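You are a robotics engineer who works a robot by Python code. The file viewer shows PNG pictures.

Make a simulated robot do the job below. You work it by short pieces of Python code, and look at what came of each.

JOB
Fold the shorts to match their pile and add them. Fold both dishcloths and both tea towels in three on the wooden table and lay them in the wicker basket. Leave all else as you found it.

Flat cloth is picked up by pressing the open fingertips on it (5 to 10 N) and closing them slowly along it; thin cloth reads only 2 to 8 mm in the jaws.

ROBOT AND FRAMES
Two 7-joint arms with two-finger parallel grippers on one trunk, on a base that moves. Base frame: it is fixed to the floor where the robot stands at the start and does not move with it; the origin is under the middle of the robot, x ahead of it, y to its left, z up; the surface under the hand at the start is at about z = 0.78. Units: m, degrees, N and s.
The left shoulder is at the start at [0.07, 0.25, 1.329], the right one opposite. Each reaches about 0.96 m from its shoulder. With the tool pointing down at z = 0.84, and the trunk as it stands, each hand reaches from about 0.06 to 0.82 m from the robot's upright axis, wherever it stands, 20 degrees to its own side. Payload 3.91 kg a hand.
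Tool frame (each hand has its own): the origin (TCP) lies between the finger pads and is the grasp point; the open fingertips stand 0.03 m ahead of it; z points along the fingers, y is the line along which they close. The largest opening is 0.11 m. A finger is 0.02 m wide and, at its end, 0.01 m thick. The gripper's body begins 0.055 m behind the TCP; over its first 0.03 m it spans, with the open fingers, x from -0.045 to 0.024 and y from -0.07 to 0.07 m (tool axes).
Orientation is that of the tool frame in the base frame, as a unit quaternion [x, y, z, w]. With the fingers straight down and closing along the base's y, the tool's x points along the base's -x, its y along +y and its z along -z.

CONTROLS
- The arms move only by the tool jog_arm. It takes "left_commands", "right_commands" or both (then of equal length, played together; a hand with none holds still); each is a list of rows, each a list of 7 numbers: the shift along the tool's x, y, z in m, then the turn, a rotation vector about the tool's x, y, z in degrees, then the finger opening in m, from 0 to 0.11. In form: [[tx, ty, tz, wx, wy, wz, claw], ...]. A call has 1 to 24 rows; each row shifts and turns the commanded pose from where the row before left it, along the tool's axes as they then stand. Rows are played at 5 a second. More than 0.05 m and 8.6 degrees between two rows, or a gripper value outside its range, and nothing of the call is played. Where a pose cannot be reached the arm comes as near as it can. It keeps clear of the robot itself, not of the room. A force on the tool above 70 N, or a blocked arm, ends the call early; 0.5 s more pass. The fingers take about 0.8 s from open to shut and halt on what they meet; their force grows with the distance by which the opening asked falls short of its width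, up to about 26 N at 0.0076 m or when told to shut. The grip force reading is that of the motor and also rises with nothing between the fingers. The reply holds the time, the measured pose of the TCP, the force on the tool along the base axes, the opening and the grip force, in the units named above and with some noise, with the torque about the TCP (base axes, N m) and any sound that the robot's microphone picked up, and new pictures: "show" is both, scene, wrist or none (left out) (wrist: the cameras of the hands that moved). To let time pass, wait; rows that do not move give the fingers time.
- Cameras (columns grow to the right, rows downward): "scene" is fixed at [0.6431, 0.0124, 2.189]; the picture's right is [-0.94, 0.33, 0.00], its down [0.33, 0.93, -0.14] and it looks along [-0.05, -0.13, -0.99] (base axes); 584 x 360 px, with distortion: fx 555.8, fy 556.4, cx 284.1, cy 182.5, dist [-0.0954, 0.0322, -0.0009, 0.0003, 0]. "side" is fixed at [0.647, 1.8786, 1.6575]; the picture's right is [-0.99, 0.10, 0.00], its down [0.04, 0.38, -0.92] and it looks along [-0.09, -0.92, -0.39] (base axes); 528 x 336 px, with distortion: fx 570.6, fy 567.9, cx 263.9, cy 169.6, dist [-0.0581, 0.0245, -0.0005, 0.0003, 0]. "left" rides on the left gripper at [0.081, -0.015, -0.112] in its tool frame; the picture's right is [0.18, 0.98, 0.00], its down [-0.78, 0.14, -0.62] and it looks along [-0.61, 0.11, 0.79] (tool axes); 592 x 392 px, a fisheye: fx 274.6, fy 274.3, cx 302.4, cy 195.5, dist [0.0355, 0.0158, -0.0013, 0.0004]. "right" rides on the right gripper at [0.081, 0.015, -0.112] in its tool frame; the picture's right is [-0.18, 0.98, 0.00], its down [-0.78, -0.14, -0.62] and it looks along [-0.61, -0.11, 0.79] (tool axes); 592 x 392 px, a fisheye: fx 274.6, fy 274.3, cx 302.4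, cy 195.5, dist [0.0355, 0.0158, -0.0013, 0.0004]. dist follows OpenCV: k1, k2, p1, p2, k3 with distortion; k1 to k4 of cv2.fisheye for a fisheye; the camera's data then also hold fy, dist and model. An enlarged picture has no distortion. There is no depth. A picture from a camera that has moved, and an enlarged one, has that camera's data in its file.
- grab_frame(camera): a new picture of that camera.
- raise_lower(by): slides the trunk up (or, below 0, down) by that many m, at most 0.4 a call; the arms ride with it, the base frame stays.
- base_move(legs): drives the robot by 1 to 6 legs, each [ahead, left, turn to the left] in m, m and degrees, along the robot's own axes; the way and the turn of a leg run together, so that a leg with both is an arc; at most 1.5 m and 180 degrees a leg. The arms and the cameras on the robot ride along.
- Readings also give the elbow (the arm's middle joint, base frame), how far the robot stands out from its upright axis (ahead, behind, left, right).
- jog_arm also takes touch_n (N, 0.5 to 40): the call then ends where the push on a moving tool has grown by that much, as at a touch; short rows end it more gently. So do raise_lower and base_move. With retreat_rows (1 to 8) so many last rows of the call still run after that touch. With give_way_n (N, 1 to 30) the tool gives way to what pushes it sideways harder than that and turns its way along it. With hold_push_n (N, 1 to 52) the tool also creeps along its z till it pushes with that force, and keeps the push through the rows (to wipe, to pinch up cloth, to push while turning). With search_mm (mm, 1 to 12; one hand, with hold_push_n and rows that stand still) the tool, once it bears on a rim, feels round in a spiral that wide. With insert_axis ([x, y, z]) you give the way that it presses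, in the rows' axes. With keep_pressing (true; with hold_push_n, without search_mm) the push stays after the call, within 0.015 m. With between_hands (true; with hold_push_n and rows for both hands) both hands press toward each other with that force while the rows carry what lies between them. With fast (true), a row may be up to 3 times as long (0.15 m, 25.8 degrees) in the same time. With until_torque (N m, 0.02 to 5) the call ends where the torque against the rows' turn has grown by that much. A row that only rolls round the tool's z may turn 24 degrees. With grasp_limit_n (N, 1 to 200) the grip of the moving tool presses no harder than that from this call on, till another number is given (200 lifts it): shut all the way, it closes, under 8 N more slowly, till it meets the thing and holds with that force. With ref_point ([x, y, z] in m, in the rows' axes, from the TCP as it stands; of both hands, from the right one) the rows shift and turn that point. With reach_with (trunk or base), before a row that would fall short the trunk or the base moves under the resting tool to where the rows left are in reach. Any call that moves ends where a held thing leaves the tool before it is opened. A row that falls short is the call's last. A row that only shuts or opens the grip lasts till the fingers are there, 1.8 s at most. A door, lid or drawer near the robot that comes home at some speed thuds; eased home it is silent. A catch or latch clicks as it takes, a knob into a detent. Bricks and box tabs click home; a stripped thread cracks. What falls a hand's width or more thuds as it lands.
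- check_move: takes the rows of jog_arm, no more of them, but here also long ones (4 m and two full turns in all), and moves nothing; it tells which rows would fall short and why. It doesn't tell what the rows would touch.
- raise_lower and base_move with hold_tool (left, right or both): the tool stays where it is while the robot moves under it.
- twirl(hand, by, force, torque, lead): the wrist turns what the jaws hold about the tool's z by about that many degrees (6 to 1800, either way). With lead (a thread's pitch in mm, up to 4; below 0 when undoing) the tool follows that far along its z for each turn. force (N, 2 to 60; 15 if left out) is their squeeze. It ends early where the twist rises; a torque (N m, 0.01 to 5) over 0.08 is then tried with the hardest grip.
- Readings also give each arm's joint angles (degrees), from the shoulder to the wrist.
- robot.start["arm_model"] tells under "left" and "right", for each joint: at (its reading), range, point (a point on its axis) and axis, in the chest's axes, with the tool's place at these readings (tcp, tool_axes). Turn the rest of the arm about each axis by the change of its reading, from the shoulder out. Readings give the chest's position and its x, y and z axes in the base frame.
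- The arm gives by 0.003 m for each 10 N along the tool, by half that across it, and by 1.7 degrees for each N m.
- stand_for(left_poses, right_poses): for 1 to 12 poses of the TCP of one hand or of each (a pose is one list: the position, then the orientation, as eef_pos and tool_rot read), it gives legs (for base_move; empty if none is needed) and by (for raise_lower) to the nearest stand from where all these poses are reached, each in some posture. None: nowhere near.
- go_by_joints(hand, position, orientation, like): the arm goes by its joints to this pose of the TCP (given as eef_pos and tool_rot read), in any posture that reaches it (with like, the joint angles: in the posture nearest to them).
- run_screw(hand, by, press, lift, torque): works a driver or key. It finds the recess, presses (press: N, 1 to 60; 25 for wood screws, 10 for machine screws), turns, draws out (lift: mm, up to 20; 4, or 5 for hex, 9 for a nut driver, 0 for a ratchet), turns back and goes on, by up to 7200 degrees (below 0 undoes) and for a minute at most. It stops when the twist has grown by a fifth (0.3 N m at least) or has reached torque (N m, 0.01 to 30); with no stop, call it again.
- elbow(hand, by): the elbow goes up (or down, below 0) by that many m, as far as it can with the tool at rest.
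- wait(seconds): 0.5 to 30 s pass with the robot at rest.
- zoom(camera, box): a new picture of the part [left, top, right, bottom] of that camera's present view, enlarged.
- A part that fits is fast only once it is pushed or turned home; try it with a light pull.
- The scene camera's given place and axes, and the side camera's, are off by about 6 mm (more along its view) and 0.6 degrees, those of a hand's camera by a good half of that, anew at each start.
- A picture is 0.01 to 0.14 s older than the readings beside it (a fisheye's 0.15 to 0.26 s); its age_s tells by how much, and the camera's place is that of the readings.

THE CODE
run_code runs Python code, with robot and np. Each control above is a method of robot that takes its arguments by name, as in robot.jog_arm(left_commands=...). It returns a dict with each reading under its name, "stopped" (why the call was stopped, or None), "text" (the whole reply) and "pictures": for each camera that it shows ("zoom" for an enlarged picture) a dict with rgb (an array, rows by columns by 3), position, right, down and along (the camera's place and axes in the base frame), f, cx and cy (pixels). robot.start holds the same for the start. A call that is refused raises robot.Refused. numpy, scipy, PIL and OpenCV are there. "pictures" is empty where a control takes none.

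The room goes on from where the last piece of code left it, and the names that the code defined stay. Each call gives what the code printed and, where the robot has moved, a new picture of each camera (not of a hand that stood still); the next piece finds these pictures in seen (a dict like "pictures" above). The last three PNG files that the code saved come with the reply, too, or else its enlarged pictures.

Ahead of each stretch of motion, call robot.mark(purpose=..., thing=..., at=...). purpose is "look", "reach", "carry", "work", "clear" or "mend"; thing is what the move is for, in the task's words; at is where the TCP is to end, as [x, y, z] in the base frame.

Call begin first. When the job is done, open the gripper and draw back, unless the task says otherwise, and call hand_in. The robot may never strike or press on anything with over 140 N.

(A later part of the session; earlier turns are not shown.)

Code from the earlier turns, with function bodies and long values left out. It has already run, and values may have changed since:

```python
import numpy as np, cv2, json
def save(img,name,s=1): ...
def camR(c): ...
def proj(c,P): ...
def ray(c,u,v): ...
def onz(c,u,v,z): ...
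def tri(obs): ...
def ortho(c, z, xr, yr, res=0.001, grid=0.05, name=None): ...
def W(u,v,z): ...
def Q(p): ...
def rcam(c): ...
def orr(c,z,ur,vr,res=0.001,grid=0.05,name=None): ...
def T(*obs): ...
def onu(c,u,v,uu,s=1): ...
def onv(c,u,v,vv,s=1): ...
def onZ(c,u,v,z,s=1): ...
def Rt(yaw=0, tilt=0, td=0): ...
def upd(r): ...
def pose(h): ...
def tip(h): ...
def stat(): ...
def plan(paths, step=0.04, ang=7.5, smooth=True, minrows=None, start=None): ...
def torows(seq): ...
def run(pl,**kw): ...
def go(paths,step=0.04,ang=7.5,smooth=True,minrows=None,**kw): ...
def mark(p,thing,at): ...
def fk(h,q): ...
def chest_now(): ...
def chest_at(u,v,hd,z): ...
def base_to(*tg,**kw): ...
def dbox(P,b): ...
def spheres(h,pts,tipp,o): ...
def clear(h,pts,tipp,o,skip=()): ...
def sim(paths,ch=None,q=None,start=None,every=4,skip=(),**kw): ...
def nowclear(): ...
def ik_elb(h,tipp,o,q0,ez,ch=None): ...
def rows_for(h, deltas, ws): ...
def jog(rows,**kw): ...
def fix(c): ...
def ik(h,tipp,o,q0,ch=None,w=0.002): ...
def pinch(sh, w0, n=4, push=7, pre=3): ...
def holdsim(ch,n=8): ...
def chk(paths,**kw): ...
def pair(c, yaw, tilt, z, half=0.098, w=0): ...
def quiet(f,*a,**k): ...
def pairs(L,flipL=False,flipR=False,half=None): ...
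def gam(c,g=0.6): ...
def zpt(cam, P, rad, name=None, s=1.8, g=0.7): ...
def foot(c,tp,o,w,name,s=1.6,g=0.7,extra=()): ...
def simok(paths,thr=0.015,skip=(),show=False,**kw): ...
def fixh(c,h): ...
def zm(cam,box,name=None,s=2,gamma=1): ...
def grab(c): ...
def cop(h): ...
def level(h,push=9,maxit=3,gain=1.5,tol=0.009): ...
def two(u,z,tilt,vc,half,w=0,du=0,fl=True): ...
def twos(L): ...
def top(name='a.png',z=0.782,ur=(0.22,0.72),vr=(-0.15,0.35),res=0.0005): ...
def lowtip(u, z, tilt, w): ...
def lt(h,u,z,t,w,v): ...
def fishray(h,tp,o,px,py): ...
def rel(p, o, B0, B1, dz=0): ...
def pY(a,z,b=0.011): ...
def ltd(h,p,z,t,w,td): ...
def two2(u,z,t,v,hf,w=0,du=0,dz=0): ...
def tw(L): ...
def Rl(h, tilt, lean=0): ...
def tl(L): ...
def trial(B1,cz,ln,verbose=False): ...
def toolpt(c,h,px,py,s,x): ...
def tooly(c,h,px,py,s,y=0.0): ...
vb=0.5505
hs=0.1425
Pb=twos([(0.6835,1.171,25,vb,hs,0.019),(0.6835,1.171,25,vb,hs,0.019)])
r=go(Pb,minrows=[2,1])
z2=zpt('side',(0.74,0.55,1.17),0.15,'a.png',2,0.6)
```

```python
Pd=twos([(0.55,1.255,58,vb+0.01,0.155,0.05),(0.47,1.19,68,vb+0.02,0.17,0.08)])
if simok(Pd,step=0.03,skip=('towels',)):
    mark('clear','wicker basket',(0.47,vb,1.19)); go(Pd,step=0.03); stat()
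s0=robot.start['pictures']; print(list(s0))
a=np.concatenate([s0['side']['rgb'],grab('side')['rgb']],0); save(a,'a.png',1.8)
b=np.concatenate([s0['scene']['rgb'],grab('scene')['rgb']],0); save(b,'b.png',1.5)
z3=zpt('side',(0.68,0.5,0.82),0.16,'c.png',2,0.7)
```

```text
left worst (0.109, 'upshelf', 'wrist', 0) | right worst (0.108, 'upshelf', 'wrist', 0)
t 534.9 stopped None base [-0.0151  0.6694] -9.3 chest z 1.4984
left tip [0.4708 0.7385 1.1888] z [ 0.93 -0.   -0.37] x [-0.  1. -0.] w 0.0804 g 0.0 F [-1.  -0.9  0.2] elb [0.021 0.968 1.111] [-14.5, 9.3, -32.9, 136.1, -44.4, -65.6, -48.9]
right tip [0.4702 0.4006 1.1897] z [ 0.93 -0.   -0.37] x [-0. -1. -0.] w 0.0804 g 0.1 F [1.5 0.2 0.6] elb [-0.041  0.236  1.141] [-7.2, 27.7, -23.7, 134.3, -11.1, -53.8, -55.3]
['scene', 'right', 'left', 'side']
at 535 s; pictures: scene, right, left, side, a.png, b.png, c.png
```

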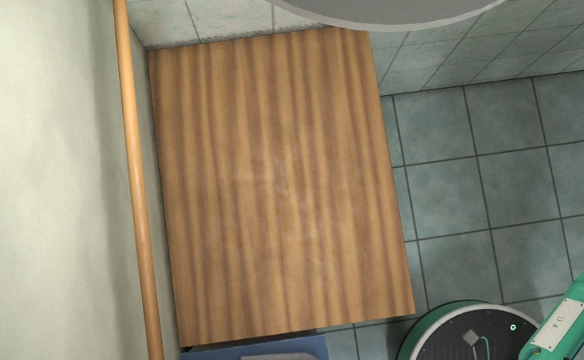

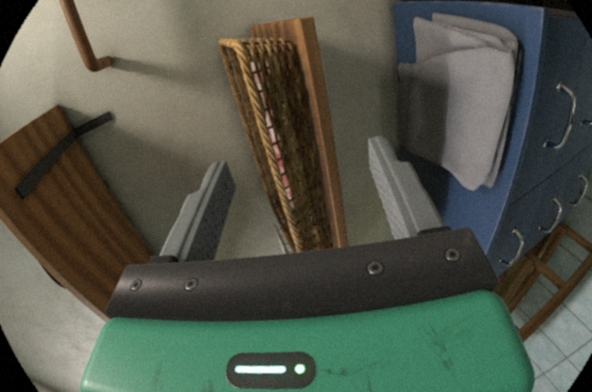

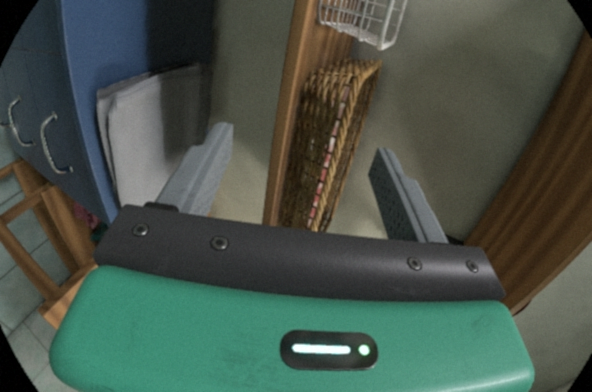

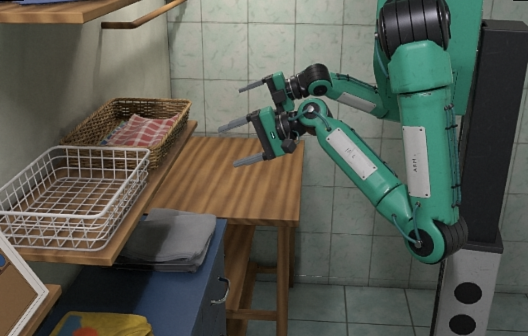

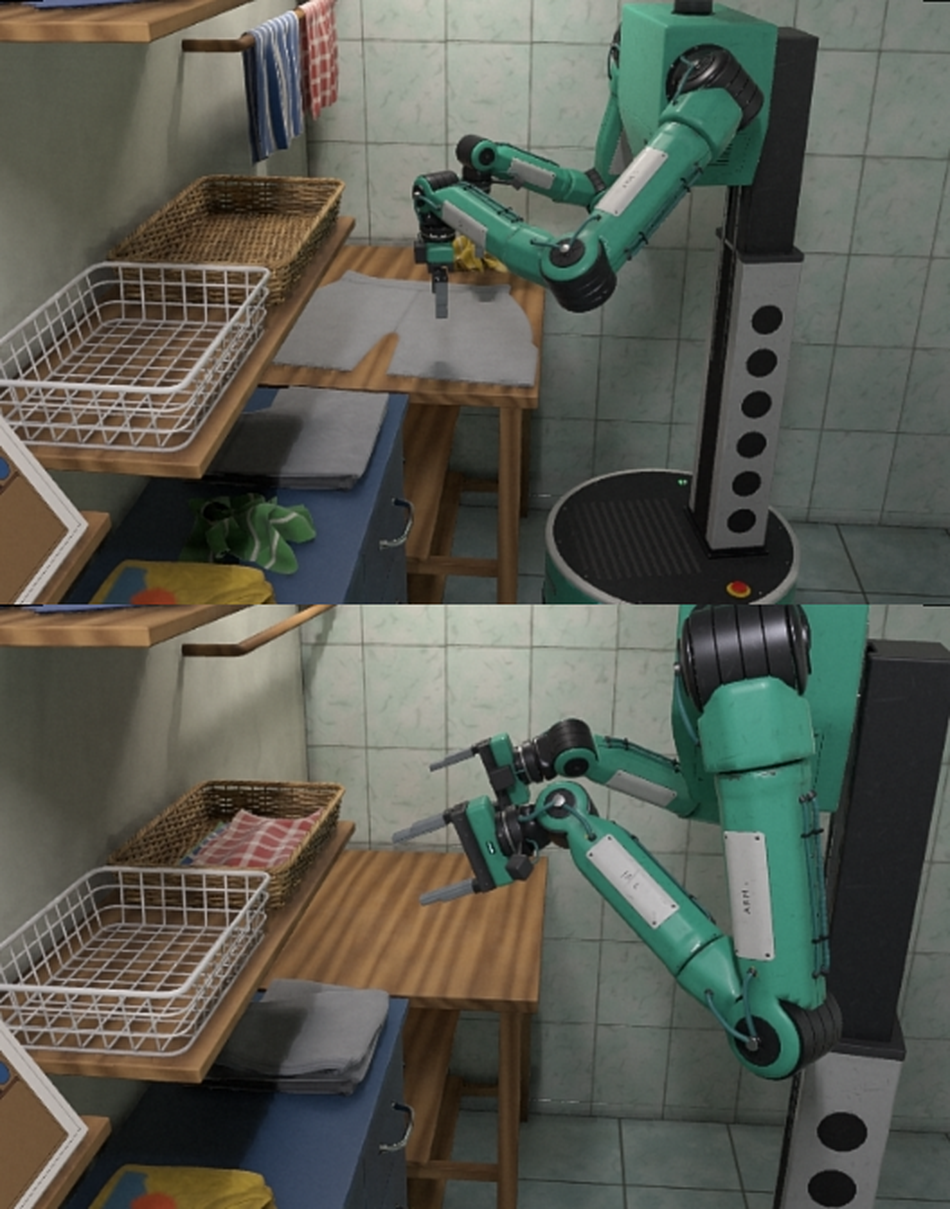

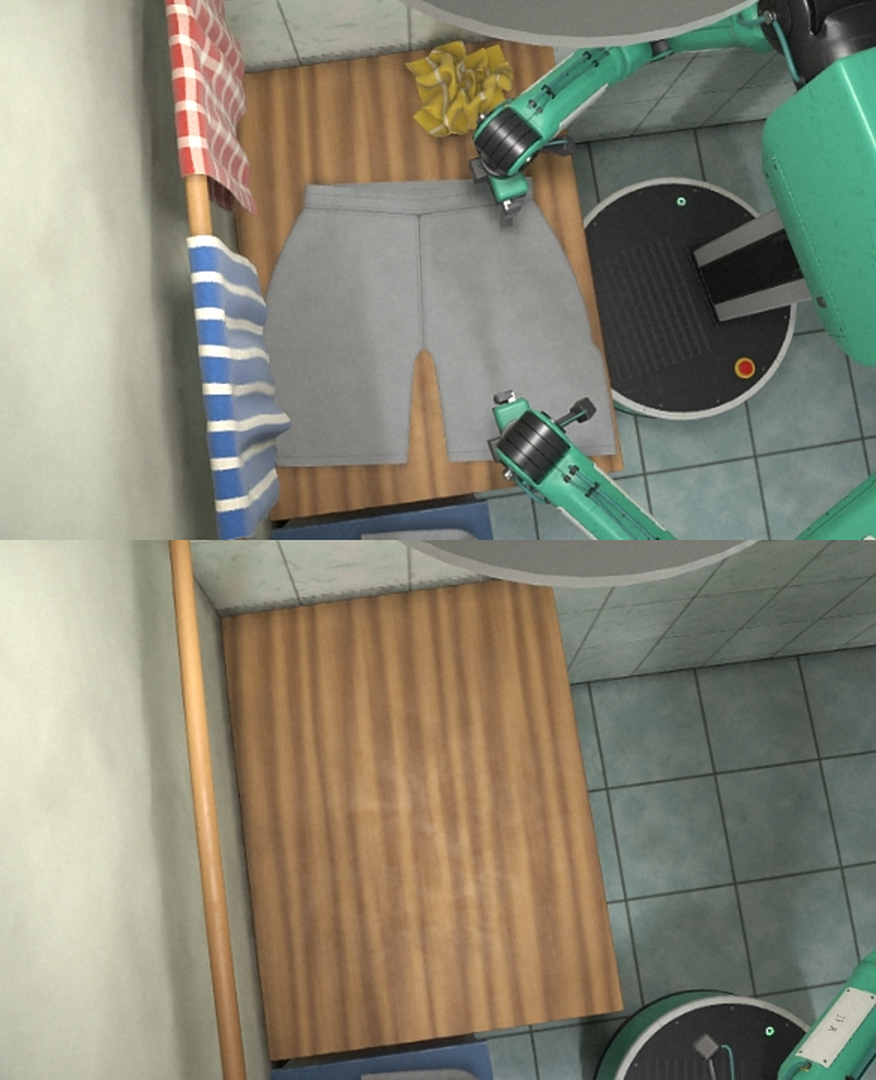

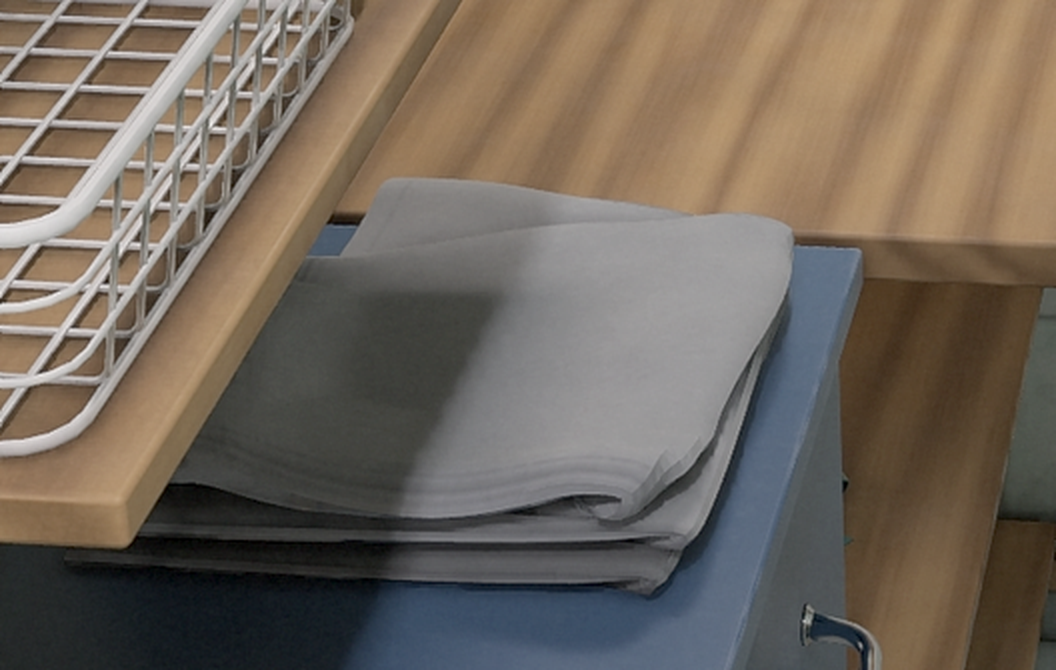

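Request:
hand_in()

```text
Handed in.
```

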